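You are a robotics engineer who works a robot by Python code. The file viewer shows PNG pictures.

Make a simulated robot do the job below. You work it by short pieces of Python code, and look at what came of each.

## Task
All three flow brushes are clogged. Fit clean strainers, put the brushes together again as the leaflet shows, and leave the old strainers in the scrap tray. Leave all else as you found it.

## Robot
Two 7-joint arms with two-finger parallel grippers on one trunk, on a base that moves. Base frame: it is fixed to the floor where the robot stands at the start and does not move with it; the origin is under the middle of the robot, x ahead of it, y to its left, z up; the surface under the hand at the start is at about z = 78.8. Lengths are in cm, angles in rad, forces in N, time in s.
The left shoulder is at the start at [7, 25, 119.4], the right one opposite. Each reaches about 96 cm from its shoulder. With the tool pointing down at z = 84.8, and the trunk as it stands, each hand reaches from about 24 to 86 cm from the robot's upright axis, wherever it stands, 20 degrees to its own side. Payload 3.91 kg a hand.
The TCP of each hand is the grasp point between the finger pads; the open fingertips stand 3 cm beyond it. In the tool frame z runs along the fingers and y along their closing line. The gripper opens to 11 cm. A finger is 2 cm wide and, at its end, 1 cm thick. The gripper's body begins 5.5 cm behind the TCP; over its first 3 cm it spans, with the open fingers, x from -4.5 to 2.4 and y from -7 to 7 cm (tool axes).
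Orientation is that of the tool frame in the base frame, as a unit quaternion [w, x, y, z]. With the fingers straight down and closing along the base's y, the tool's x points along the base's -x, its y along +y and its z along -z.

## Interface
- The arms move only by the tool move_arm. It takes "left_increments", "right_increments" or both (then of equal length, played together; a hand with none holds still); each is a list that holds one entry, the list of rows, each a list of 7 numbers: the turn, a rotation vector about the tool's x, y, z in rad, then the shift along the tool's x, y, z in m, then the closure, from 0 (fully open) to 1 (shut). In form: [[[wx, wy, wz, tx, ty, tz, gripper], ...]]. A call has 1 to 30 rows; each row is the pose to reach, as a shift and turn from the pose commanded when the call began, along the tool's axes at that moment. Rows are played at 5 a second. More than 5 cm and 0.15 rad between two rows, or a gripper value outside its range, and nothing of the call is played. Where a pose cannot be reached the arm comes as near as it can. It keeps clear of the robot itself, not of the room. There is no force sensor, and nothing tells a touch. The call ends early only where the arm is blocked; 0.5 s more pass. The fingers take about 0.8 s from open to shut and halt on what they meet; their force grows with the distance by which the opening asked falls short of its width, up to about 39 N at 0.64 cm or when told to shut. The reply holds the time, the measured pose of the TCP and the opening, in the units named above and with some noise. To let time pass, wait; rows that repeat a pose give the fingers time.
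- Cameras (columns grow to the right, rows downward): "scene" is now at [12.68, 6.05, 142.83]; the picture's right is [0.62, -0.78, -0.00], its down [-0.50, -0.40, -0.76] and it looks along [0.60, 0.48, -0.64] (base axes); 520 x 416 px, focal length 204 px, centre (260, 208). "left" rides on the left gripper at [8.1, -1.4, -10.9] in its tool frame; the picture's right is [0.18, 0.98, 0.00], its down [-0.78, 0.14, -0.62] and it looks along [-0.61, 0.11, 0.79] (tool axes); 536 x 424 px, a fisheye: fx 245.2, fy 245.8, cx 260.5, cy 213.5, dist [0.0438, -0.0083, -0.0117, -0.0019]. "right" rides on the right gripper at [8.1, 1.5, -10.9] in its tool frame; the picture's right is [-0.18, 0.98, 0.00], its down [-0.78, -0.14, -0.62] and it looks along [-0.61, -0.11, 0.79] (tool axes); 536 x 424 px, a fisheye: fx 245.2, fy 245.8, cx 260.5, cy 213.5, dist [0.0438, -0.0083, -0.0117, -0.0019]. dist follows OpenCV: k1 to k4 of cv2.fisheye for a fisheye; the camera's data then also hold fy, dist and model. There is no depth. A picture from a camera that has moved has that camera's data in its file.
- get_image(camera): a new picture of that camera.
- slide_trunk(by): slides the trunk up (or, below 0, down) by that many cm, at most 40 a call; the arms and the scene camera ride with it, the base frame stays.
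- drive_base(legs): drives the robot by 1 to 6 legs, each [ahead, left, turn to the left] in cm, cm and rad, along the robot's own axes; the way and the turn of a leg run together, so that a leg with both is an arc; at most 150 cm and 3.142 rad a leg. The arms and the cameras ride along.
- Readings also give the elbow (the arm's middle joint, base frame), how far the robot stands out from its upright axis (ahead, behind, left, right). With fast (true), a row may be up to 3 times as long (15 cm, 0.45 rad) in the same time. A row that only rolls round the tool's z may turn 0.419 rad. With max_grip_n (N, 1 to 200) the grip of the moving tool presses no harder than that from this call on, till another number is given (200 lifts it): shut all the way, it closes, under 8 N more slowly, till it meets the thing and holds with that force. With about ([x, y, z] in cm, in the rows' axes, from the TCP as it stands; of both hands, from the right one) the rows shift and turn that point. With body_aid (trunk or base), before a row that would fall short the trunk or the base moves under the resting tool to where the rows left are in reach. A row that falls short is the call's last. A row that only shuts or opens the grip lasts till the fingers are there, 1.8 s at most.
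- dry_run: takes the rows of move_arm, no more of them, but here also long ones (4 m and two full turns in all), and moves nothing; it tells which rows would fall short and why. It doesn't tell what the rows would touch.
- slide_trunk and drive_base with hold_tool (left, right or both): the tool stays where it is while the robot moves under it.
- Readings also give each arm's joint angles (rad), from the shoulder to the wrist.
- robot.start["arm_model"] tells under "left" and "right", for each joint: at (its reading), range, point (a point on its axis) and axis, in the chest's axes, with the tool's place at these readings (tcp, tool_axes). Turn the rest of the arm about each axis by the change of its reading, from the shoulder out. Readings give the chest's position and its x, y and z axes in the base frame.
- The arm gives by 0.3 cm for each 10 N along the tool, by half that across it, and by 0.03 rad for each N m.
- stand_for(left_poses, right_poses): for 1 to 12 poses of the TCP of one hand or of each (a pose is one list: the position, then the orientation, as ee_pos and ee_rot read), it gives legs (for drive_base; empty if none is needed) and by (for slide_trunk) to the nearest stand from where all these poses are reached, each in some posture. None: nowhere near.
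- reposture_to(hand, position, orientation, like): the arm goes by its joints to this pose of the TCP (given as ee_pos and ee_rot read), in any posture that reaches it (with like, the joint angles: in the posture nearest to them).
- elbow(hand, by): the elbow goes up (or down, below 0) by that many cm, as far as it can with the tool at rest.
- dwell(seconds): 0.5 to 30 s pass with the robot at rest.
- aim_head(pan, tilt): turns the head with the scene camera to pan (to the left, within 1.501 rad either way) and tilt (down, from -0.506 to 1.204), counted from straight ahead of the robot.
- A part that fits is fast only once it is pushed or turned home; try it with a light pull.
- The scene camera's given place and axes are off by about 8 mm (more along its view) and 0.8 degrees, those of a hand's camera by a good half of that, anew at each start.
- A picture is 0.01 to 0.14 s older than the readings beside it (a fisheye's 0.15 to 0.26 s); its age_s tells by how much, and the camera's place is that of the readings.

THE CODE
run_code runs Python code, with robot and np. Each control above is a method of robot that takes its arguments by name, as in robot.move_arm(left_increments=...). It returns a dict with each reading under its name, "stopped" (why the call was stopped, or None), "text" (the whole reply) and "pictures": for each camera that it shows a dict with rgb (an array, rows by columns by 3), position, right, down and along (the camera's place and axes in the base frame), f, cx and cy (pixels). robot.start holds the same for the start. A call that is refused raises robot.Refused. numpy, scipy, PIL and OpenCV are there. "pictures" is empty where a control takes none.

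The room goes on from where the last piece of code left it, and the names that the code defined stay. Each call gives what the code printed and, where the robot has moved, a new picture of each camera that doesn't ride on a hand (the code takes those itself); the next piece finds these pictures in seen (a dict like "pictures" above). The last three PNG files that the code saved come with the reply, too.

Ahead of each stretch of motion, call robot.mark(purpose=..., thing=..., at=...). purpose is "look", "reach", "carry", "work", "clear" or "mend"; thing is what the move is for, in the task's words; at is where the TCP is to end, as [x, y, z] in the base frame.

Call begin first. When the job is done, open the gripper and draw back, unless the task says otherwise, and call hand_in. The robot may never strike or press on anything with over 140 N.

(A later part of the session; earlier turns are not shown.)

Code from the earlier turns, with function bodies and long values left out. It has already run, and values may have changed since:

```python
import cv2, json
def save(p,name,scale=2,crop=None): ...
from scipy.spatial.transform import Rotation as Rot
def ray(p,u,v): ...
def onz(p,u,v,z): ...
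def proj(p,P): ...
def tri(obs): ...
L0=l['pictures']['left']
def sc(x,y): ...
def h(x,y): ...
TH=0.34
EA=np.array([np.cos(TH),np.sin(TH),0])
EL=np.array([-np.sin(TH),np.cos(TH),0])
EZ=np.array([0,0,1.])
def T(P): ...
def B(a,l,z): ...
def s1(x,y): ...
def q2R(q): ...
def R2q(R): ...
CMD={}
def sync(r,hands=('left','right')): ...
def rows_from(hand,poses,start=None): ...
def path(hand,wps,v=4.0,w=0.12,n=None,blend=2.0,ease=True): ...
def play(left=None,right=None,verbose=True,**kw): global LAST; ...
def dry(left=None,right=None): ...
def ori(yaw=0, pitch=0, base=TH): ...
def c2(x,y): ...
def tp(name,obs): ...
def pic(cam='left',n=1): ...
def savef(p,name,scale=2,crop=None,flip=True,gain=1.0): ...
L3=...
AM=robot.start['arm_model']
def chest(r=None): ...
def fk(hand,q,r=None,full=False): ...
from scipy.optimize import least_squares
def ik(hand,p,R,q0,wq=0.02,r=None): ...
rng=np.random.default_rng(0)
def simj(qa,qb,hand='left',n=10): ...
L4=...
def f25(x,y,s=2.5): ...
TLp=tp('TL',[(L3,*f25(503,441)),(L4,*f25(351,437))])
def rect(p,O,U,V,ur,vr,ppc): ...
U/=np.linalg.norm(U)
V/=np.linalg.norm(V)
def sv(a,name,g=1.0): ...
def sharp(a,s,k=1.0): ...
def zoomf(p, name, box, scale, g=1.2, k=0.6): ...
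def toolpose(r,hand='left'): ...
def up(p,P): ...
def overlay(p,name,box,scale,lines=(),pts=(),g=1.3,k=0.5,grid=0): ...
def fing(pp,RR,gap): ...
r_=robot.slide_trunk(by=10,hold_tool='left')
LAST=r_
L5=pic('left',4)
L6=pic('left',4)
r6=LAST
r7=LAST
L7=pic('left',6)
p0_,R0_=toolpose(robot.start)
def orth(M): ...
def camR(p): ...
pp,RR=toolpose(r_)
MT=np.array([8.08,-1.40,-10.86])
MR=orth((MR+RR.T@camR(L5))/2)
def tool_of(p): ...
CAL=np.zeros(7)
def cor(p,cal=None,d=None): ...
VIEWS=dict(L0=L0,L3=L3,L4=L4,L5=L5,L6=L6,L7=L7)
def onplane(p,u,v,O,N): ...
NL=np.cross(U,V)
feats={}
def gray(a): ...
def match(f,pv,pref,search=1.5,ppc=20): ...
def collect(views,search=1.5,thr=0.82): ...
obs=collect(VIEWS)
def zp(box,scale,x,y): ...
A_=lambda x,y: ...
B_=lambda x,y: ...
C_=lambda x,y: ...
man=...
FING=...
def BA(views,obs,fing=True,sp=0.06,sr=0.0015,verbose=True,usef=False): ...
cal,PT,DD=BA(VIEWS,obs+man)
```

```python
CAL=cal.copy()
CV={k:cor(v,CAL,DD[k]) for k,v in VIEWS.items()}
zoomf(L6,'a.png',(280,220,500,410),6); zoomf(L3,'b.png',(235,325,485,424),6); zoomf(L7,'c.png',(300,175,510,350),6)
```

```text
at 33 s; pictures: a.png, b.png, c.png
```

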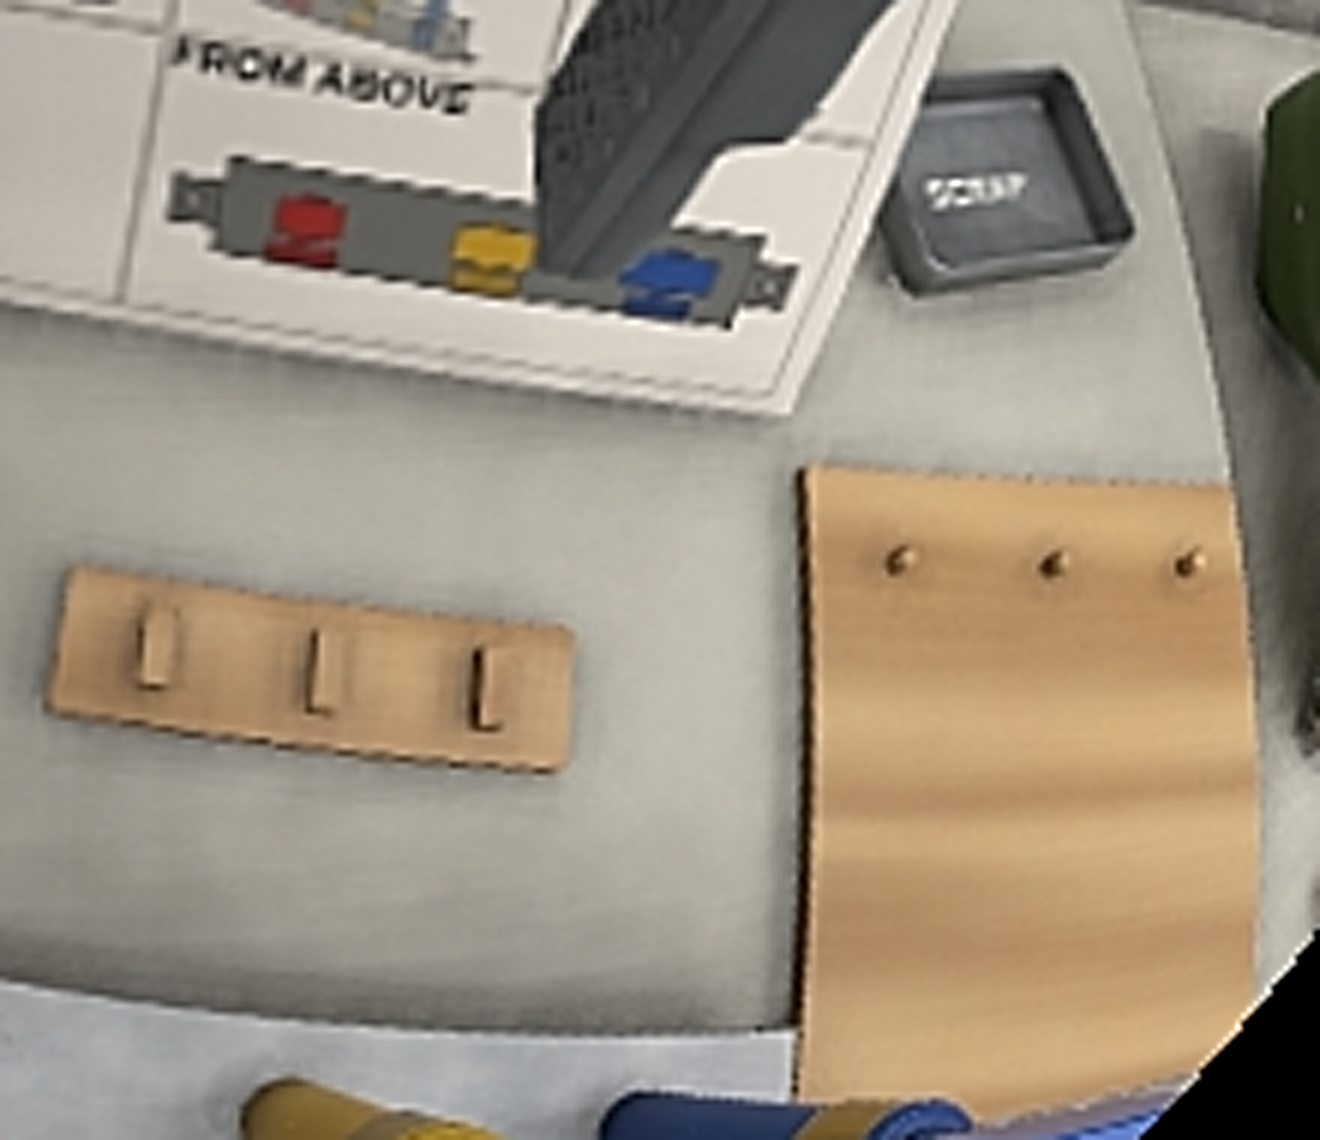

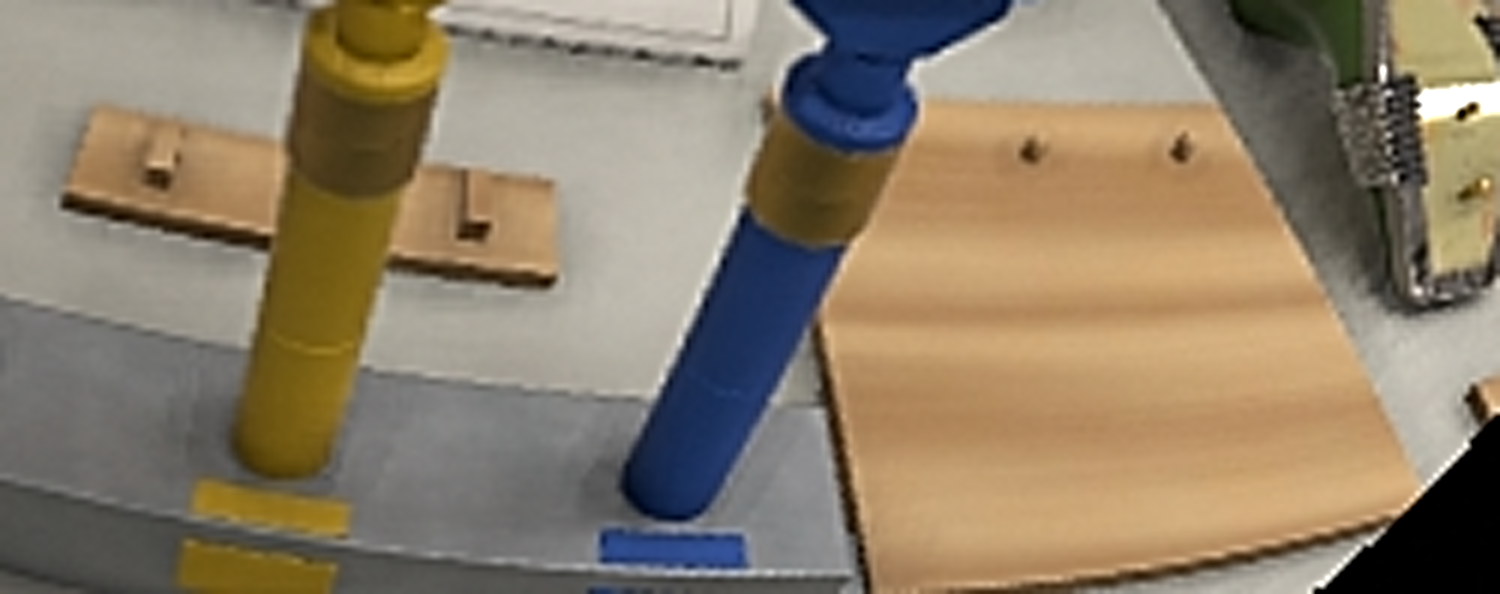

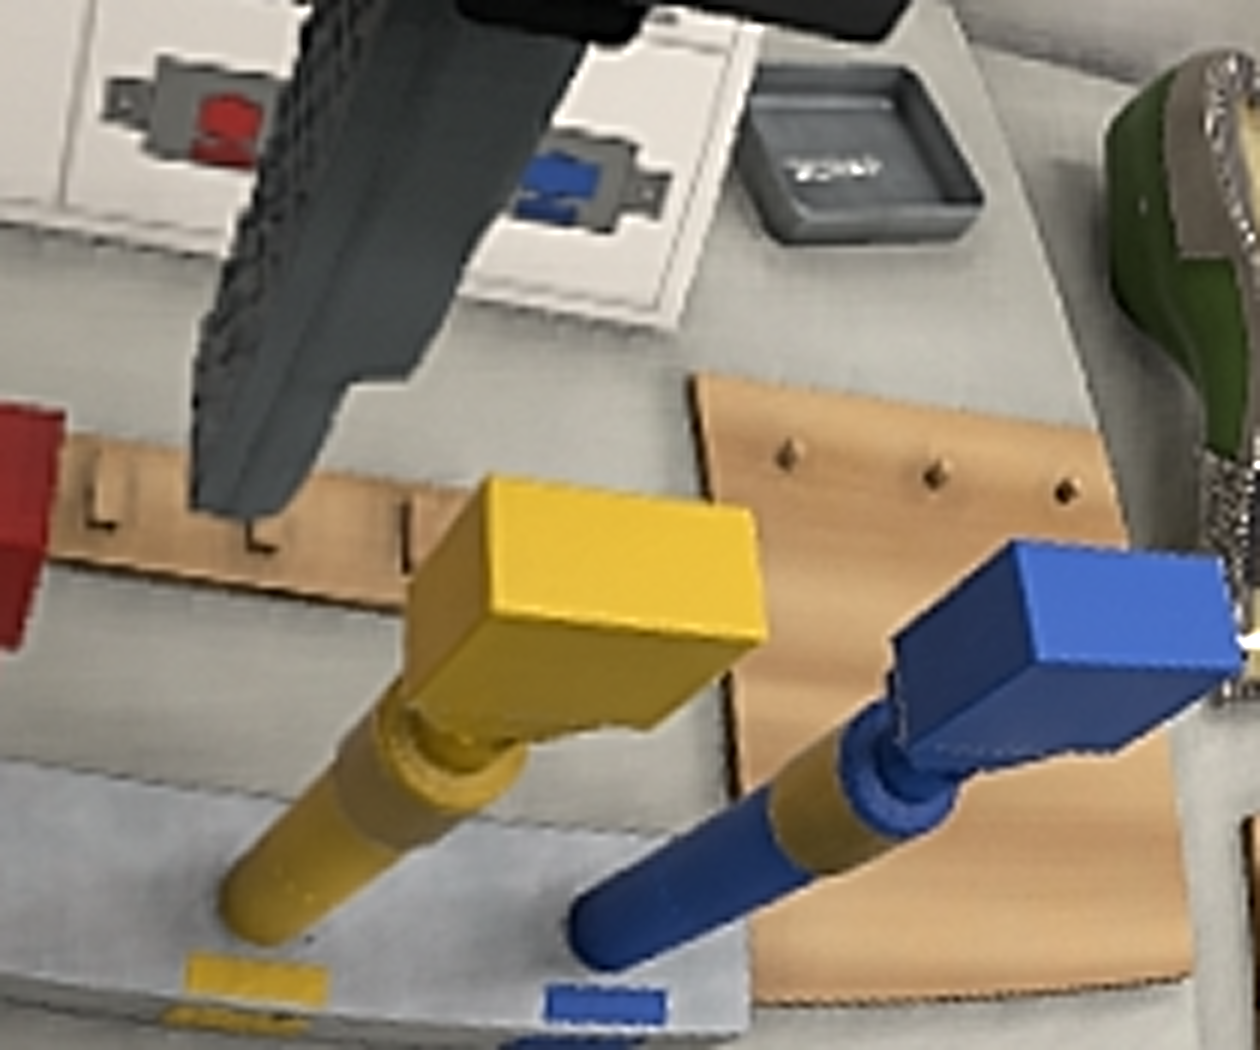

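```python
A_=lambda x,y: (CV['L6'],*zp((280,220),6,x,y)); B_=lambda x,y: (CV['L3'],*zp((235,325),6,x,y)); C_=lambda x,y: (CV['L7'],*zp((300,175),6,x,y))
tp('board BL',[A_(806,467),B_(772,93),C_(697,374)])
tp('board BR',[A_(1234,489),B_(1217,105),C_(1101,434)])
tp('board FR',[B_(1430,503),C_(1195,972)])
tp('pin1',[A_(900,560),C_(789,455)])
tp('pin2',[A_(1054,565),B_(1031,151),C_(936,475)])
tp('pin3',[A_(1187,565),B_(1181,149),C_(1066,490)])
tp('strip FL',[A_(48,706),B_(62,194)])
tp('strip FR',[A_(565,768),B_(557,277)])
tp('strip BR',[A_(574,629),B_(555,180)])
tp('ridge1 front',[A_(152,681),B_(158,170),C_(104,521)])
tp('ridge3 front',[A_(491,724),B_(476,222)])
tp('scrap',[A_(976,190),C_(833,167)])
tp('tray rim FR',[A_(1135,232),C_(985,200)])
tp('tray rim BR',[A_(1060,66),C_(905,65)])
tp('tray rim FL',[A_(925,268),C_(800,212)])
tp('label y',[B_(271,507),C_(257,980)])
tp('label b',[B_(673,549),C_(606,1005)])
tp('leaflet BR',[A_(790,413),B_(740,62),C_(677,329)])
```

```text
board BL [76.29 36.22 80.39] [0.08 0.04 0.04]
board BR [75.8  18.62 80.76] [0.03 0.05 0.03]
board FR [56.15 18.65 80.66] [0.01 0.01]
pin1 [73.28 33.5  80.94] [0.01 0.01]
pin2 [73.17 27.57 80.96] [0.01 0.04 0.04]
pin3 [73.08 21.61 81.01] [0.06 0.   0.07]
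strip FL [67.12 58.07 80.52] [0.04 0.04]
strip FR [66.96 44.07 80.49] [0.01 0.01]
strip BR [70.82 44.03 80.66] [0.01 0.01]
ridge1 front [68.01 55.56 81.35] [0.05 0.04 0.06]
ridge3 front [67.86 46.57 81.47] [0.01 0.01]
scrap [87.   27.89 80.15] [0.01 0.01]
tray rim FR [84.69 22.53 82.23] [0.03 0.03]
tray rim BR [91.54 24.05 82.05] [0.02 0.02]
tray rim FL [82.76 31.66 81.82] [0.19 0.19]
label y [55.59 51.23 84.2 ] [0.01 0.01]
label b [55.52 42.71 84.14] [0. 0.]
leaflet BR [77.89 36.89 80.5 ] [0.08 0.22 0.15]
at 33 s; pictures: none, as the robot has not moved
```

```python
YAW=-0.01; RG=ori(YAW)
AX={'red':(57.66,59.75),'yellow':(57.56,51.17),'blue':(57.47,42.6)}
def gw(w): return 1-w/11.0
def now():
    p=robot.get_image(camera='left')['pictures']['left']; t,R=tool_of(p); return T(t),R
def cpic(n=3): return cor(pic('left',n))
def grip(w,force=None,n=1,verbose=True):
    p,R=CMD['left']; kw={} if force is None else dict(max_grip_n=force)
    return play(left=[(p,R,gw(w))]*n,verbose=verbose,**kw)
a,l=AX['red']
play(left=path('left',[(B(a,l,102.7),RG,gw(5.0))],v=2.0))
print('cam pose',now()[0])
P1=cpic(); 
grip(0,25); print('cam pose',now()[0])
P2=cpic()
robot.mark(purpose='work',thing='cap of the red flow brush (pull off)',at=list(map(float,B(a,l,104.2))))
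play(left=path('left',[(B(a,l,104.2),RG)],v=0.4,ease=False)); print('cam pose',now()[0])
P3=cpic()
zoomf(P1,'a.png',(210,170,390,330),6,1.4); zoomf(P2,'b.png',(210,170,390,330),6,1.4); zoomf(P3,'c.png',(210,170,390,330),6,1.4)
```

```text
left t 34.4 T [ 57.75  59.75 102.64] err [ 0.09  0.   -0.06] rot err [ 0. -2. -2.] gap 5.01 q [1.658, 1.206, -1.916, 2.171, 1.442, -1.335, 0.974]
cam pose [ 57.71  59.7  102.66]
left t 35.5 T [ 57.78  59.75 102.65] err [ 0.12  0.   -0.05] rot err [-4.  1. -2.] gap 2.88 q [1.658, 1.204, -1.915, 2.168, 1.445, -1.335, 0.972]
cam pose [ 57.74  59.59 102.77]
left t 36.6 T [ 57.93  59.7  104.13] err [ 0.27 -0.05 -0.07] rot err [-2.  2. -2.] gap 2.88 q [1.677, 1.213, -1.894, 2.176, 1.471, -1.365, 0.967]
cam pose [ 57.73  59.66 104.21]
at 37 s; pictures: scene, a.png, b.png, c.png
```

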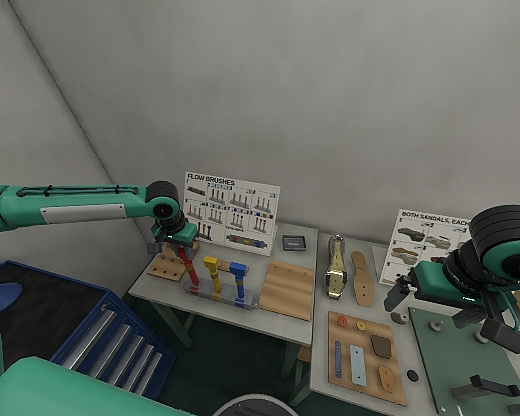

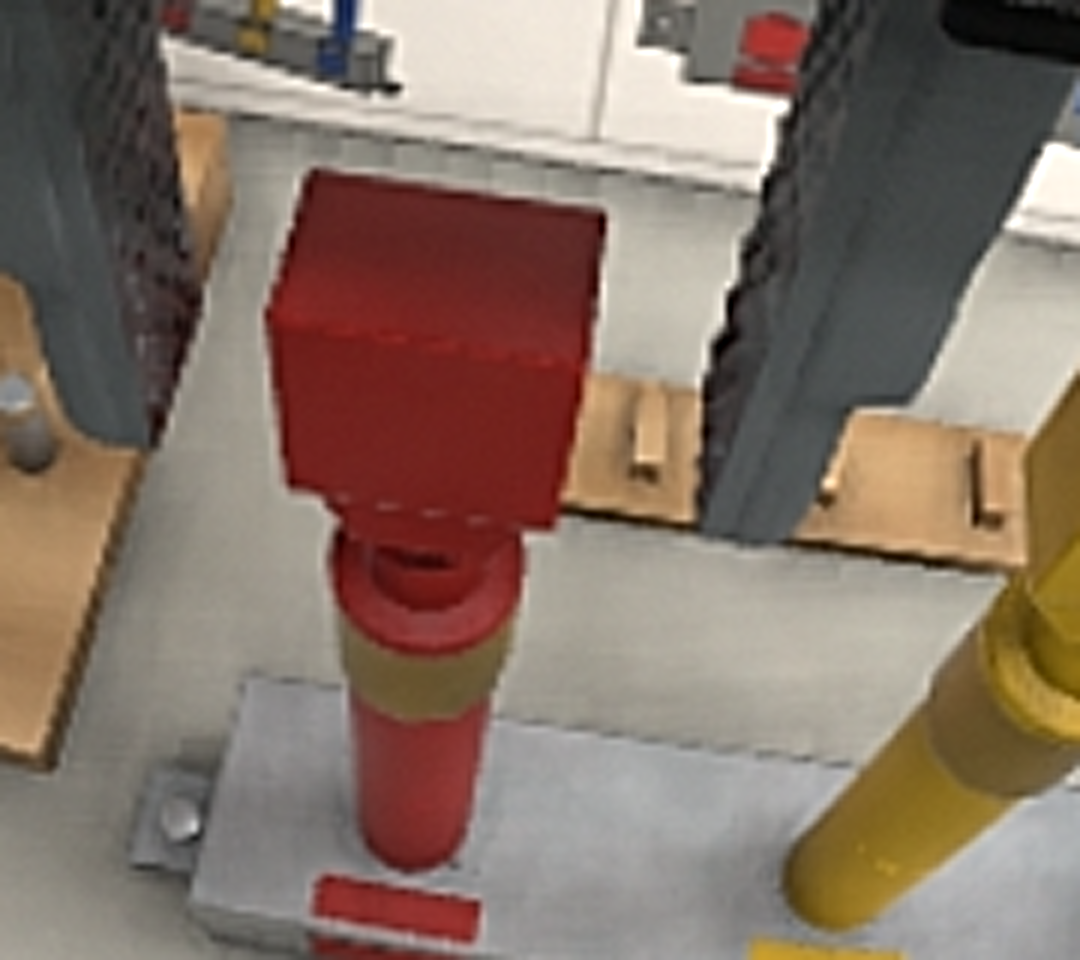

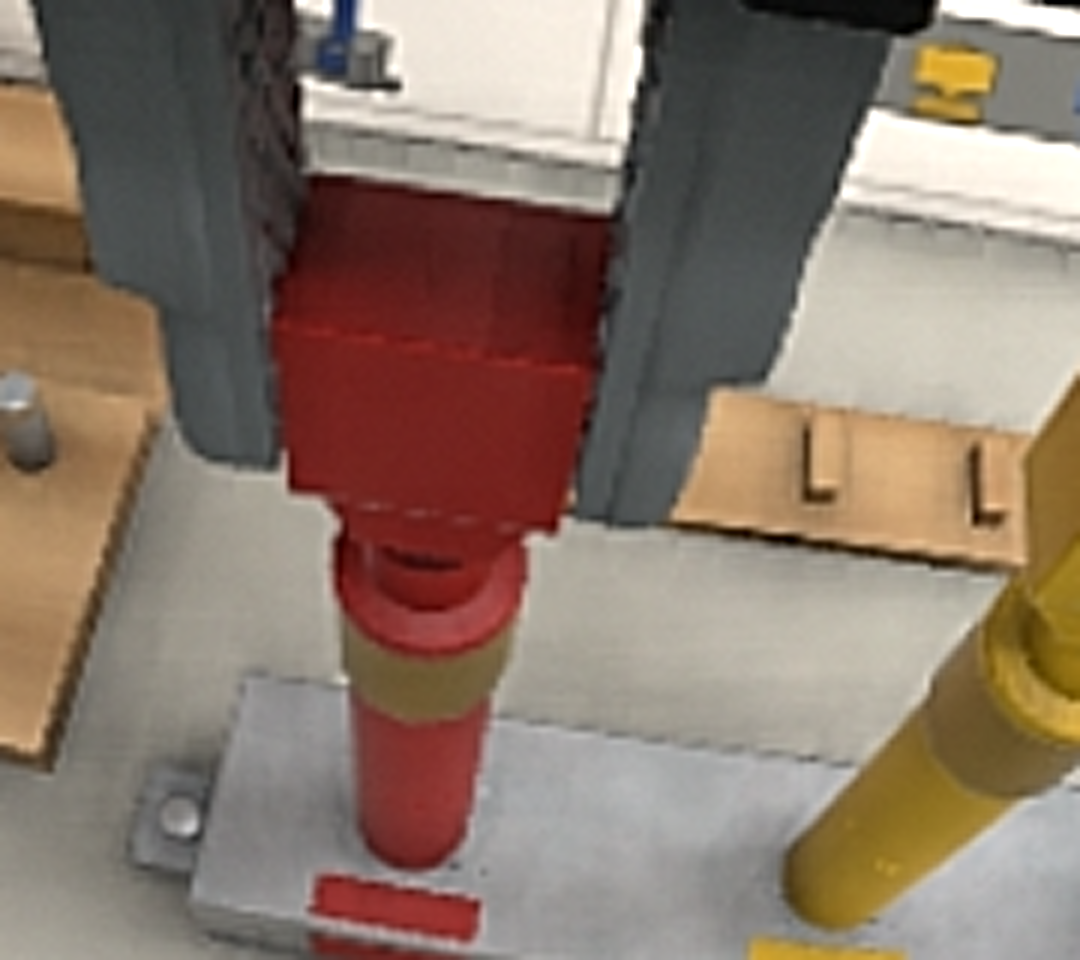

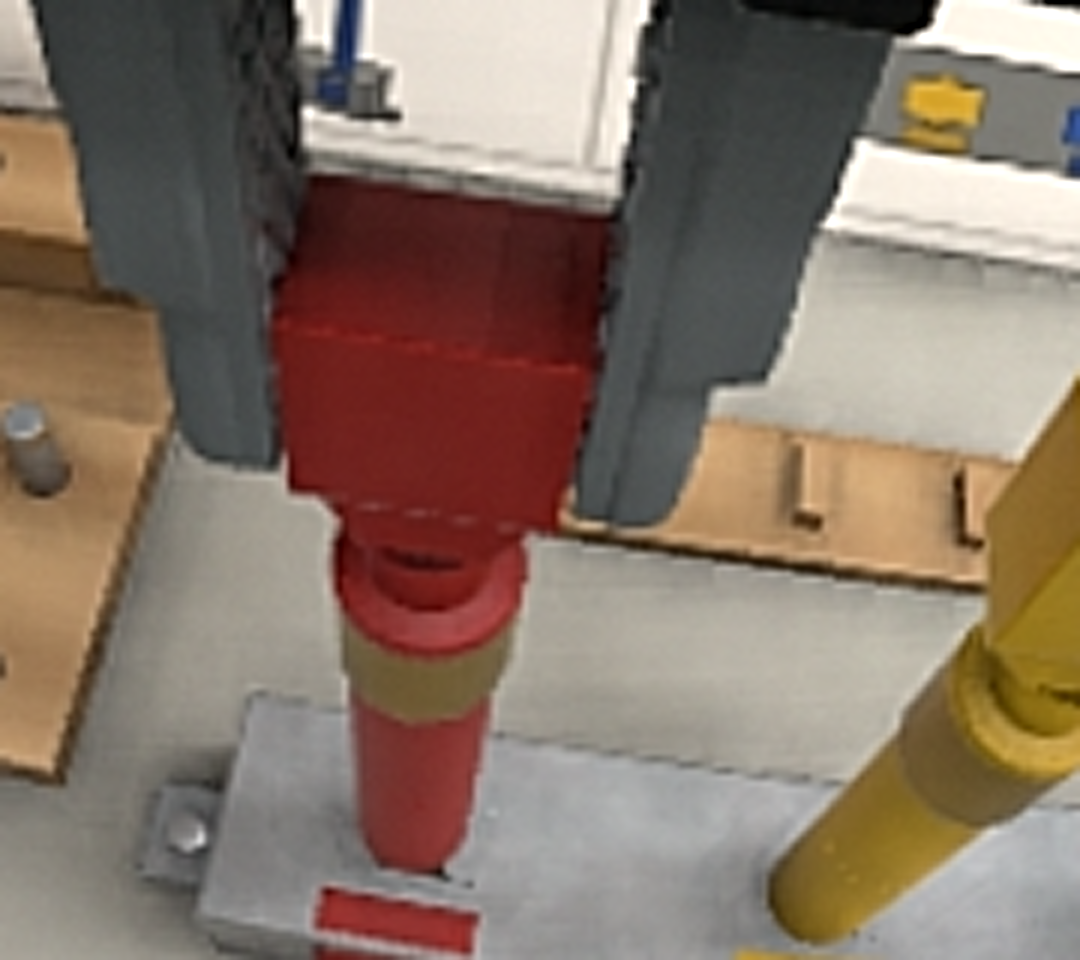

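```python
robot.mark(purpose='mend',thing='red flow brush (back down into the rack)',at=list(map(float,B(a,l,102.7))))
play(left=path('left',[(B(a,l,102.7),RG)],v=0.6,ease=False)); print('cam pose',now()[0])
def side(yaw,dip=0.0,camup=True):
    z=np.array([np.cos(TH+yaw)*np.cos(dip),np.sin(TH+yaw)*np.cos(dip),-np.sin(dip)])
    x=EZ-z*(EZ@z); x/=np.linalg.norm(x)
    if not camup: x=-x
    return np.array([x,np.cross(z,x),z]).T
print('right now',T(LAST['right_ee_pos']),LAST['right_joint angles'])
lo,hi=np.array(AM['right']['range']).T
for name in ('red','blue'):
  for camup in (True,False):
    Rs=side(0.35,0,camup); p=B(*AX[name],88.7)-1.2*Rs[:,2]; print(name,camup)
    sols=[]
    for k in range(25):
        q,e=ik('right',p,Rs,rng.uniform(lo,hi)*0.7)
        m=min((q-lo).min(),(hi-q).min())
        if e<0.1 and m>0.1: sols.append((m,q))
    for m,q in sorted(sols,key=lambda x:-x[0])[:6]: print('  ',q,'elbow',T(fk('right',q,full=True)[2][3]),'margin %.2f'%m)
```

```text
left t 37.7 T [ 57.81  59.69 102.69] err [ 0.15 -0.06 -0.01] rot err [-4.  1. -2.] gap 2.88 q [1.649, 1.208, -1.904, 2.168, 1.445, -1.339, 0.97]
cam pose [ 57.9   59.66 102.81]
right now [ 50.09   2.4  114.87] [1.435, 1.077, -1.272, 2.423, -1.48, 1.738, -1.798]
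red True
red False
blue True
   [ 0.48  0.11 -1.62  1.59 -1.14 -1.22 -1.46] elbow [37.36 -0.91 94.44] margin 0.51
   [ 0.63  0.09 -1.79  1.59 -1.01 -1.36 -1.38] elbow [42.14 -0.18 97.28] margin 0.49
   [ 0.19  0.08 -1.28  1.59 -1.37 -0.92 -1.57] elbow [27.16  0.46 90.78] margin 0.48
   [ 0.13  0.06 -1.22  1.59 -1.42 -0.86 -1.58] elbow [25.11  1.17 90.4 ] margin 0.46
   [ 0.74  0.06 -1.93  1.59 -0.9  -1.47 -1.3 ] elbow [ 45.66   1.13 100.01] margin 0.46
   [-0.08 -0.05 -0.96  1.59 -1.65 -0.6  -1.6 ] elbow [16.98  5.55 90.19] margin 0.35
blue False
   [ 0.44  0.11 -1.58  1.59 -1.16 -1.18  1.67] elbow [36.23 -0.95 93.88] margin 0.51
   [ 0.36  0.11 -1.49  1.59 -1.23 -1.1   1.63] elbow [33.41 -0.81 92.66] margin 0.51
   [ 0.34  0.11 -1.46  1.59  1.9   1.08 -1.51] elbow [32.73 -0.74 92.41] margin 0.51
   [ 0.3   0.1  -1.42  1.59  1.86  1.04 -1.53] elbow [31.32 -0.53 91.91] margin 0.51
   [ 0.25  0.09 -1.36  1.59 -1.32 -0.99  1.59] elbow [29.55 -0.19 91.37] margin 0.50
   [ 0.13  0.06 -1.21  1.59  1.72  0.85 -1.58] elbow [24.99  1.21 90.38] margin 0.46
at 38 s; pictures: scene
```

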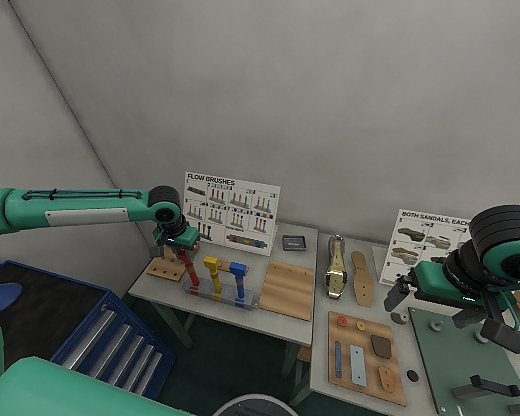

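```python
def fakec(ba,bl,hd,z):
    R=Rot.from_euler('z',TH+hd).as_matrix(); return {'chest position':B(ba,bl,z),'chest axes':R.T.tolist()}
def ikm(hand,p,R,q0,r):
    lo,hi=np.array(AM[hand]['range']).T
    def f(q):
        pp,RR=fk(hand,q,r); return np.r_[pp-p,30*Rot.from_matrix(R.T@RR).as_rotvec(),0.02*(q-q0),0.5*np.maximum(0,0.3-np.minimum(q-lo,hi-q))]
    s=least_squares(f,np.clip(q0,lo+0.02,hi-0.02),bounds=(lo+0.01,hi-0.01),max_nfev=40); q=s.x
    return q,np.linalg.norm(s.fun[:6]),min((q-lo).min(),(hi-q).min())
Rs=side(0.38)
keysL=dict(red=(B(57.5,60,107),RG),blue=(B(57.5,42.6,107),RG),head=(B(73.8,79.5,88),RG),f=(B(66,79.7,85),RG),board=(B(66,29,84),RG),pin=(B(73,27.5,85),RG),tray=(B(86.5,28.4,86),ori(-0.3,0.5)))
keysR={n:(B(*AX[n],88.7)-1.2*Rs[:,2],Rs) for n in ('red','blue')}; keysR['redpre']=(B(*AX['red'],89)-7*Rs[:,2],Rs)
for st in [(12,38,0,129.5),(12,42,0,129.5),(8,38,0,129.5),(8,38,0,122),(10,36,0.1,125),(10,40,-0.1,125),(12,45,-0.2,125)]:
    fake=fakec(*st); print(st); s_=''
    for n,(p,R) in keysL.items():
        q,e,m=ikm('left',p,R,np.array([1.5,0.7,-1.7,1.7,1.4,-1.4,1.0]),fake); s_+=' %s e%.1f m%.2f'%(n,e,m)
    print('  L',s_)
    for n,(p,R) in keysR.items():
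        q,e,m=ikm('right',p,R,np.array([0.6,0.1,-1.7,1.6,-1.1,-1.3,-1.4]),fake); print('  R',n,'e%.1f m%.2f'%(e,m),q,T(fk('right',q,fake,True)[2][3]))
```

```text
(12, 38, 0, 129.5)
  L  red e0.0 m0.33 blue e0.0 m0.46 head e0.0 m0.83 f e0.0 m0.75 board e0.0 m0.45 pin e0.0 m0.34 tray e0.0 m0.34
  R red e0.0 m0.38 [ 0.56 -0.03 -1.69  1.45 -1.05 -1.25 -1.42] [39.82 15.88 95.63]
  R blue e0.0 m0.70 [ 0.6   0.39 -1.75  1.81 -1.1  -1.26 -1.34] [39.82 -0.66 98.27]
  R redpre e0.0 m0.43 [ 0.51  0.03 -1.75  1.58 -1.09 -1.34 -1.47] [38.08 13.76 94.48]
(12, 42, 0, 129.5)
  L  red e0.0 m0.34 blue e0.0 m0.50 head e0.0 m0.82 f e0.0 m0.85 board e0.0 m0.35 pin e0.0 m0.23 tray e0.0 m0.22
  R red e0.0 m0.47 [ 0.58  0.07 -1.71  1.55 -1.05 -1.27 -1.41] [40.39 15.94 95.87]
  R blue e0.0 m0.64 [ 0.62  0.49 -1.77  1.87 -1.12 -1.25 -1.3 ] [39.41 -0.24 99.78]
  R redpre e0.0 m0.53 [ 0.52  0.13 -1.76  1.68 -1.1  -1.35 -1.46] [38.3  13.82 94.72]
(8, 38, 0, 129.5)
  L  red e0.0 m0.45 blue e0.0 m0.51 head e0.0 m0.83 f e0.0 m0.81 board e0.0 m0.41 pin e0.0 m0.27 tray e0.0 m0.21
  R red e0.0 m0.37 [ 0.62 -0.03 -1.67  1.39 -1.01 -1.19 -1.38] [37.63 16.15 96.86]
  R blue e0.0 m0.76 [ 0.66  0.38 -1.73  1.75 -1.05 -1.21 -1.3 ] [37.67 -0.33 99.46]
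  R redpre e0.0 m0.43 [ 0.56  0.03 -1.72  1.54 -1.05 -1.28 -1.44] [35.79 13.7  95.49]
(8, 38, 0, 122)
  L  red e0.0 m0.41 blue e0.0 m0.44 head e0.0 m0.71 f e0.0 m0.80 board e0.0 m0.45 pin e0.0 m0.32 tray e0.0 m0.31
  R red e0.0 m0.39 [ 0.65 -0.01 -1.6   1.58 -0.92 -1.22 -1.57] [38.89 15.24 90.2 ]
  R blue e0.0 m0.57 [ 0.72  0.42 -1.68  1.94 -0.92 -1.24 -1.47] [39.29 -1.57 93.87]
  R redpre e0.0 m0.44 [ 0.61  0.04 -1.66  1.72 -0.96 -1.33 -1.61] [37.49 13.28 89.1 ]
(10, 36, 0.1, 125)
  L  red e0.0 m0.46 blue e0.0 m0.47 head e0.0 m0.75 f e0.0 m0.81 board e0.0 m0.37 pin e0.0 m0.24 tray e0.0 m0.21
  R red e0.0 m0.41 [ 0.62  0.01 -1.62  1.54 -0.96 -1.31 -1.51] [42.19 15.55 92.48]
  R blue e0.0 m0.59 [ 0.63  0.44 -1.67  1.92 -1.01 -1.32 -1.44] [42.24 -1.24 94.9 ]
  R redpre e0.0 m0.45 [ 0.56  0.05 -1.67  1.67 -1.02 -1.4  -1.56] [40.23 13.73 91.02]
(10, 40, -0.1, 125)
  L  red e0.0 m0.31 blue e0.0 m0.46 head e0.0 m0.80 f e0.0 m0.76 board e0.0 m0.54 pin e0.0 m0.44 tray e0.0 m0.45
  R red e0.0 m0.36 [ 0.63 -0.04 -1.69  1.54 -0.97 -1.19 -1.5 ] [37.63 15.44 92.6 ]
  R blue e0.0 m0.63 [ 0.73  0.38 -1.77  1.88 -0.98 -1.2  -1.39] [37.71 -1.09 96.51]
  R redpre e0.0 m0.42 [ 0.58  0.02 -1.74  1.68 -1.01 -1.28 -1.55] [35.88 13.21 91.4 ]
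(12, 45, -0.2, 125)
  L  red e0.0 m0.21 blue e0.0 m0.43 head e0.0 m0.79 f e0.0 m0.64 board e0.0 m0.55 pin e0.0 m0.47 tray e0.0 m0.50
  R red e0.0 m0.43 [ 0.6   0.03 -1.72  1.64 -0.99 -1.14 -1.52] [35.88 15.48 91.96]
  R blue e0.0 m0.58 [ 0.71  0.44 -1.78  1.94 -1.04 -1.1  -1.37] [33.97 -0.74 96.76]
  R redpre e0.0 m0.49 [ 0.56  0.09 -1.78  1.78 -1.04 -1.23 -1.56] [33.84 13.12 90.99]
at 38 s; pictures: none, as the robot has not moved
```

```python
grip(5.5)
robot.mark(purpose='reach',thing='barrel of the red flow brush (stand so that the right hand can hold it)',at=list(map(float,keysR['red'][0])))
r_=robot.drive_base(legs=[[0,11,0]],hold_tool='left'); print(r_['text']); LAST=r_; sync(r_,['right'])
print(T(r_['left_ee_pos']),T(r_['left_elbow']),T(r_['chest position']))
qn=np.array(r_['right_joint angles'])
def simr(qa,qb,n=10):
    for t in np.linspace(0,1,n+1):
        p,R,pts=fk('right',qa+(qb-qa)*t,full=True)
        print('%.1f'%t,'tcp',T(p),'tip',T(p+3*R[:,2]),'cam',T(p+R@np.array([8.1,1.4,-10.9])),'wrist',T(pts[5]),'elbow',T(pts[3]))
tgt=B(*AX['red'],90)-12*Rs[:,2]
qb,e=ik('right',tgt,Rs,np.array([0.6,0.1,-1.8,1.6,-1.1,-1.4,-1.45])); print(T(tgt),qb,e); simr(qn,qb)
```

```text
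left t 38.3 T [ 57.8   59.67 102.71] err [ 0.14 -0.08  0.01] rot err [-2.  2. -2.] gap 5.44 q [1.649, 1.206, -1.904, 2.168, 1.445, -1.34, 0.97]
time_s: 41.0
left_ee_pos: [34.6, 75.31, 102.77]
left_ee_rot: [0.0, -0.164, 0.986, 0.0]
left_finger_gap: 5.44
left_joint angles: [1.641, 0.925, -1.897, 2.19, 1.445, -1.326, 1.274]
left_elbow: [11.72, 103.04, 131.04]
right_ee_pos: [42.96, 29.01, 114.87]
right_ee_rot: [-0.001, -0.165, 0.986, -0.001]
right_finger_gap: 11.01
right_joint angles: [1.436, 1.077, -1.272, 2.423, -1.478, 1.738, -1.798]
right_elbow: [44.31, -7.41, 127.71]
trunk travel left (down, up): [-73.5, 20.5]
robot x, y, heading: [-0.67, 39.41, 0.338]
stands out: [50.2, 29.0, 63.5, 66.6]
chest position: [-0.67, 39.87, 129.89]
chest axes: [[0.9456, 0.3254, -0.0032], [-0.3254, 0.9456, -0.0004], [0.0029, 0.0014, 1.0]]
head pan, tilt: [0.248, 0.721]
[ 57.73  59.46 102.77] [ 45.41  93.23 131.04] [ 12.66  37.81 129.89]
[46.52 55.3  90.  ] [ 0.5   0.04 -1.85  1.68 -1.11 -1.46 -1.5 ] 2.2640639699143294e-06
0.0 tcp [ 49.79  13.05 114.99] tip [ 49.79  13.06 111.99] cam [ 41.7   14.52 125.89] wrist [ 49.78  13.05 133.99] elbow [ 39.36 -21.93 127.65]
0.1 tcp [ 50.26  21.58 111.47] tip [ 49.91  22.5  108.64] cam [ 43.58  19.63 123.21] wrist [ 52.49  15.73 129.41] elbow [ 42.42 -19.63 124.85]
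0.2 tcp [ 50.26  29.73 109.21] tip [ 49.63  31.46 106.84] cam [ 44.97  24.78 120.78] wrist [ 54.2   18.78 124.23] elbow [ 44.86 -16.98 121.55]
0.3 tcp [ 50.38  37.07 107.8 ] tip [ 49.68  39.43 106.08] cam [ 46.07  29.7  118.46] wrist [ 54.77  22.12 118.69] elbow [ 46.6  -14.   117.89]
0.4 tcp [ 50.9   43.3  106.64] tip [ 50.39  46.08 105.63] cam [ 46.93  34.21 116.02] wrist [ 54.13  25.7  113.04] elbow [ 47.56 -10.75 114.01]
0.5 tcp [ 51.75  48.28 105.15] tip [ 51.67  51.26 104.77] cam [ 47.44  38.2  113.28] wrist [ 52.28  29.44 107.54] elbow [ 47.74  -7.24 110.06]
0.6 tcp [ 52.57  51.97 102.98] tip [ 53.09  54.93 103.06] cam [ 47.36  41.61 110.18] wrist [ 49.29  33.27 102.45] elbow [ 47.12  -3.53 106.2 ]
0.7 tcp [ 52.86  54.41 100.05] tip [ 54.06  57.14 100.38] cam [ 46.43  44.44 106.82] wrist [45.27 37.11 97.98] elbow [ 45.75   0.35 102.57]
0.8 tcp [52.15 55.67 96.61] tip [54.01 58.   96.97] cam [ 44.43  46.73 103.45] wrist [40.38 40.92 94.34] elbow [43.68  4.36 99.33]
0.9 tcp [50.08 55.91 93.08] tip [52.49 57.69 93.3 ] cam [ 41.25  48.54 100.42] wrist [34.84 44.65 91.65] elbow [41.    8.45 96.59]
1.0 tcp [46.52 55.3  90.  ] tip [49.3  56.41 90.  ] cam [36.91 49.96 98.1 ] wrist [28.87 48.26 90.01] elbow [37.82 12.58 94.47]
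at 41 s; pictures: scene
```

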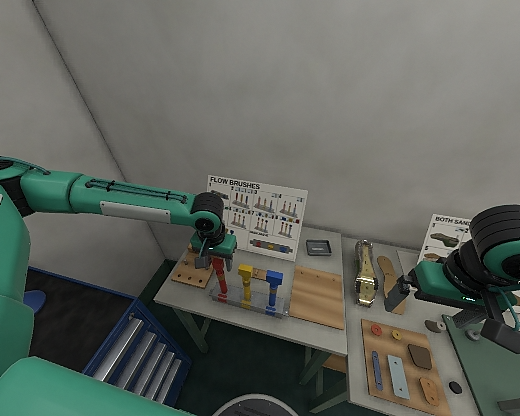

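```python
for tp_,yw,dip in [((46,33,98),0.7,0.0),((45,36,96),0.9,0.0),((44,40,95),0.9,0.0)]:
    tgt=B(*tp_); Rt=side(yw,dip)
    qb,e=ik('right',tgt,Rt,np.array([0.7,0.5,-1.8,2.0,-1.2,-1.0,-1.45])); print(T(tgt),qb,e); simr(qn,qb,8)
```

```text
[46. 33. 98.] [ 0.65  0.81 -1.88  2.3  -1.26 -1.03 -1.37] 6.9904294738926725e-06
0.0 tcp [ 49.79  13.05 114.99] tip [ 49.79  13.06 111.99] cam [ 41.7   14.52 125.89] wrist [ 49.78  13.05 133.99] elbow [ 39.36 -21.93 127.65]
0.1 tcp [ 48.39  20.05 110.88] tip [ 48.06  20.97 108.05] cam [ 41.72  18.37 122.67] wrist [ 50.53  14.19 128.83] elbow [ 40.17 -21.2  125.22]
0.2 tcp [ 46.73  26.4  108.54] tip [ 46.16  28.15 106.17] cam [ 41.46  21.89 120.3 ] wrist [ 50.37  15.32 123.54] elbow [ 40.66 -20.42 122.62]
0.4 tcp [ 45.56  31.6  107.49] tip [ 44.97  33.99 105.78] cam [ 41.29  24.75 118.5 ] wrist [ 49.27  16.42 118.29] elbow [ 40.79 -19.61 119.9 ]
0.5 tcp [ 45.25  35.28 106.95] tip [ 44.94  38.09 105.96] cam [ 41.36  26.7  116.84] wrist [ 47.27  17.46 113.25] elbow [ 40.56 -18.77 117.11]
0.6 tcp [ 45.74  37.24 106.14] tip [ 45.95  40.21 105.76] cam [ 41.53  27.65 114.9 ] wrist [ 44.4   18.44 108.57] elbow [ 39.95 -17.89 114.29]
0.8 tcp [ 46.52  37.43 104.44] tip [ 47.43  40.29 104.45] cam [ 41.43  27.58 112.41] wrist [ 40.74  19.33 104.38] elbow [ 38.97 -16.98 111.51]
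0.9 tcp [ 46.85  35.94 101.65] tip [ 48.51  38.45 101.78] cam [ 40.58  26.61 109.39] wrist [ 36.39  20.11 100.83] elbow [ 37.61 -16.05 108.81]
1.0 tcp [46. 33. 98.] tip [48.29 34.93 98.  ] cam [ 38.57  24.91 106.1 ] wrist [31.46 20.76 98.01] elbow [ 35.89 -15.09 106.24]
[45. 36. 96.] [ 0.71  0.77 -1.93  2.23 -1.33 -0.86 -1.25] 1.1374634378077426e-05
0.0 tcp [ 49.79  13.05 114.99] tip [ 49.79  13.06 111.99] cam [ 41.7   14.52 125.89] wrist [ 49.78  13.05 133.99] elbow [ 39.36 -21.93 127.65]
0.1 tcp [ 48.83  19.66 110.78] tip [ 48.51  20.52 107.92] cam [ 42.11  18.41 122.6 ] wrist [ 50.85  14.25 128.88] elbow [ 40.36 -21.1  125.34]
0.2 tcp [ 47.51  25.74 107.95] tip [ 46.96  27.37 105.49] cam [ 42.21  21.99 119.96] wrist [ 51.01  15.46 123.54] elbow [ 41.05 -20.22 122.85]
0.4 tcp [ 46.42  30.89 106.18] tip [ 45.82  33.14 104.29] cam [ 42.27  24.98 117.76] wrist [ 50.23  16.64 118.15] elbow [ 41.41 -19.29 120.22]
0.5 tcp [ 45.87  34.8  104.9 ] tip [ 45.45  37.49 103.64] cam [ 42.41  27.15 115.66] wrist [ 48.5   17.75 112.88] elbow [ 41.43 -18.32 117.5 ]
0.6 tcp [ 45.82  37.29 103.55] tip [ 45.82  40.21 102.87] cam [ 42.5   28.38 113.35] wrist [ 45.85  18.79 107.88] elbow [ 41.09 -17.31 114.73]
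0.8 tcp [ 45.99  38.29 101.7 ] tip [ 46.56  41.22 101.44] cam [ 42.26  28.65 110.61] wrist [ 42.35  19.71 103.31] elbow [ 40.39 -16.26 111.96]
0.9 tcp [45.89 37.82 99.14] tip [47.12 40.56 99.12] cam [ 41.31  28.01 107.46] wrist [38.09 20.5  99.32] elbow [ 39.33 -15.18 109.23]
1.0 tcp [45. 36. 96.] tip [46.86 38.35 96.  ] cam [ 39.32  26.59 104.1 ] wrist [33.18 21.12 96.01] elbow [ 37.92 -14.06 106.6 ]
[44. 40. 95.] [ 0.67  0.65 -1.92  2.18 -1.28 -0.9  -1.33] 6.4312060864309956e-06
0.0 tcp [ 49.79  13.05 114.99] tip [ 49.79  13.06 111.99] cam [ 41.7   14.52 125.89] wrist [ 49.78  13.05 133.99] elbow [ 39.36 -21.93 127.65]
0.1 tcp [ 48.79  20.23 110.72] tip [ 48.43  21.11 107.88] cam [ 42.18  18.72 122.58] wrist [ 51.04  14.66 128.75] elbow [ 40.82 -20.77 125.13]
0.2 tcp [ 47.35  26.86 107.93] tip [ 46.72  28.53 105.51] cam [ 42.27  22.66 119.89] wrist [ 51.3   16.31 123.23] elbow [ 41.9  -19.51 122.34]
0.4 tcp [ 46.14  32.52 106.21] tip [ 45.45  34.81 104.41] cam [ 42.27  26.05 117.6 ] wrist [ 50.52  17.98 117.64] elbow [ 42.55 -18.17 119.34]
0.5 tcp [ 45.51  36.9  104.95] tip [ 45.    39.63 103.81] cam [ 42.31  28.68 115.37] wrist [ 48.68  19.62 112.16] elbow [ 42.76 -16.73 116.2 ]
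0.6 tcp [ 45.4   39.86 103.5 ] tip [ 45.33  42.8  102.95] cam [ 42.26  30.44 112.87] wrist [ 45.84  21.18 107.  ] elbow [ 42.5  -15.22 112.98]
0.8 tcp [ 45.48  41.32 101.41] tip [ 46.02  44.27 101.27] cam [ 41.81  31.3  109.94] wrist [ 42.07  22.65 102.32] elbow [ 41.77 -13.64 109.77]
0.9 tcp [45.2  41.33 98.52] tip [46.42 44.07 98.56] cam [ 40.61  31.32 106.6 ] wrist [37.47 23.97 98.28] elbow [ 40.57 -12.   106.61]
1.0 tcp [44. 40. 95.] tip [45.86 42.35 95.  ] cam [ 38.32  30.59 103.1 ] wrist [32.18 25.12 95.01] elbow [ 38.91 -10.29 103.6 ]
at 41 s; pictures: none, as the robot has not moved
```

```python
def circ(a,l,z,r,n=48): 
    t=np.linspace(0,2*np.pi,n); return B(a,l,z)+r*(np.cos(t)[:,None]*EA+np.sin(t)[:,None]*EL)
ya,yl=AX['yellow']
overlay(CV['L3'],'a.png',(255,265,345,420),7,[(circ(ya,yl,z,r),i%3) for i,(z,r) in enumerate([(84.2,1.0),(92,1.15),(94.5,1.15),(95,1.15),(96.5,0.7)])],g=1.2)
HOLD={n:B(*AX[n],89.2)-1.2*Rs[:,2] for n in AX}
robot.mark(purpose='reach',thing='barrel of the red flow brush',at=list(map(float,HOLD['red'])))
r_=robot.reposture_to(hand='right',position=list(map(float,tgt)),orientation=R2q(Rt),like=list(map(float,qb))); print(r_['text']); LAST=r_; sync(r_,['right'])
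pre=HOLD['red']-6*Rs[:,2]
pr=path('right',[(HOLD['red']-11*Rs[:,2]+[0,0,1.5]-2*EL,side(0.5),gw(6)),(pre,Rs,gw(5))]); d=dry(right=pr)
if 'short' not in d['text']:
    play(right=pr); print(T(LAST['right_elbow']))
    RP=pic('right',4); savef(RP,'b.png',2.5,flip=False,gain=1.2)
    P4=cpic(); savef(P4,'c.png',2.5,gain=1.2)
```

```text
time_s: 44.9
left_ee_pos: [34.62, 75.31, 102.76]
left_ee_rot: [0.0, -0.164, 0.986, -0.001]
left_finger_gap: 5.44
left_joint angles: [1.642, 0.925, -1.895, 2.19, 1.449, -1.326, 1.272]
left_elbow: [11.72, 103.04, 131.04]
right_ee_pos: [28.27, 52.39, 94.89]
right_ee_rot: [-0.41, 0.574, 0.412, 0.577]
right_finger_gap: 11.01
right_joint angles: [0.621, 0.667, -1.873, 2.183, -1.297, -0.859, -1.351]
right_elbow: [38.94, 2.63, 103.02]
trunk travel left (down, up): [-73.5, 20.5]
robot x, y, heading: [-0.66, 39.4, 0.338]
stands out: [50.2, 29.0, 63.5, 55.9]
chest position: [-0.62, 39.7, 129.9]
chest axes: [[0.9456, 0.3253, -0.003], [-0.3253, 0.9456, -0.0004], [0.0027, 0.0013, 1.0]]
head pan, tilt: [0.248, 0.721]
every row is in reach
right t 47.2 T [50.82 57.22 89.39] err [-0.15  0.14  0.19] rot err [-5. -4.  0.] gap 4.98 q [0.394, 0.03, -1.651, 1.588, -1.192, -1.255, -1.527]
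[34.15 13.17 92.81]
at 47 s; pictures: scene, a.png, b.png, c.png
```

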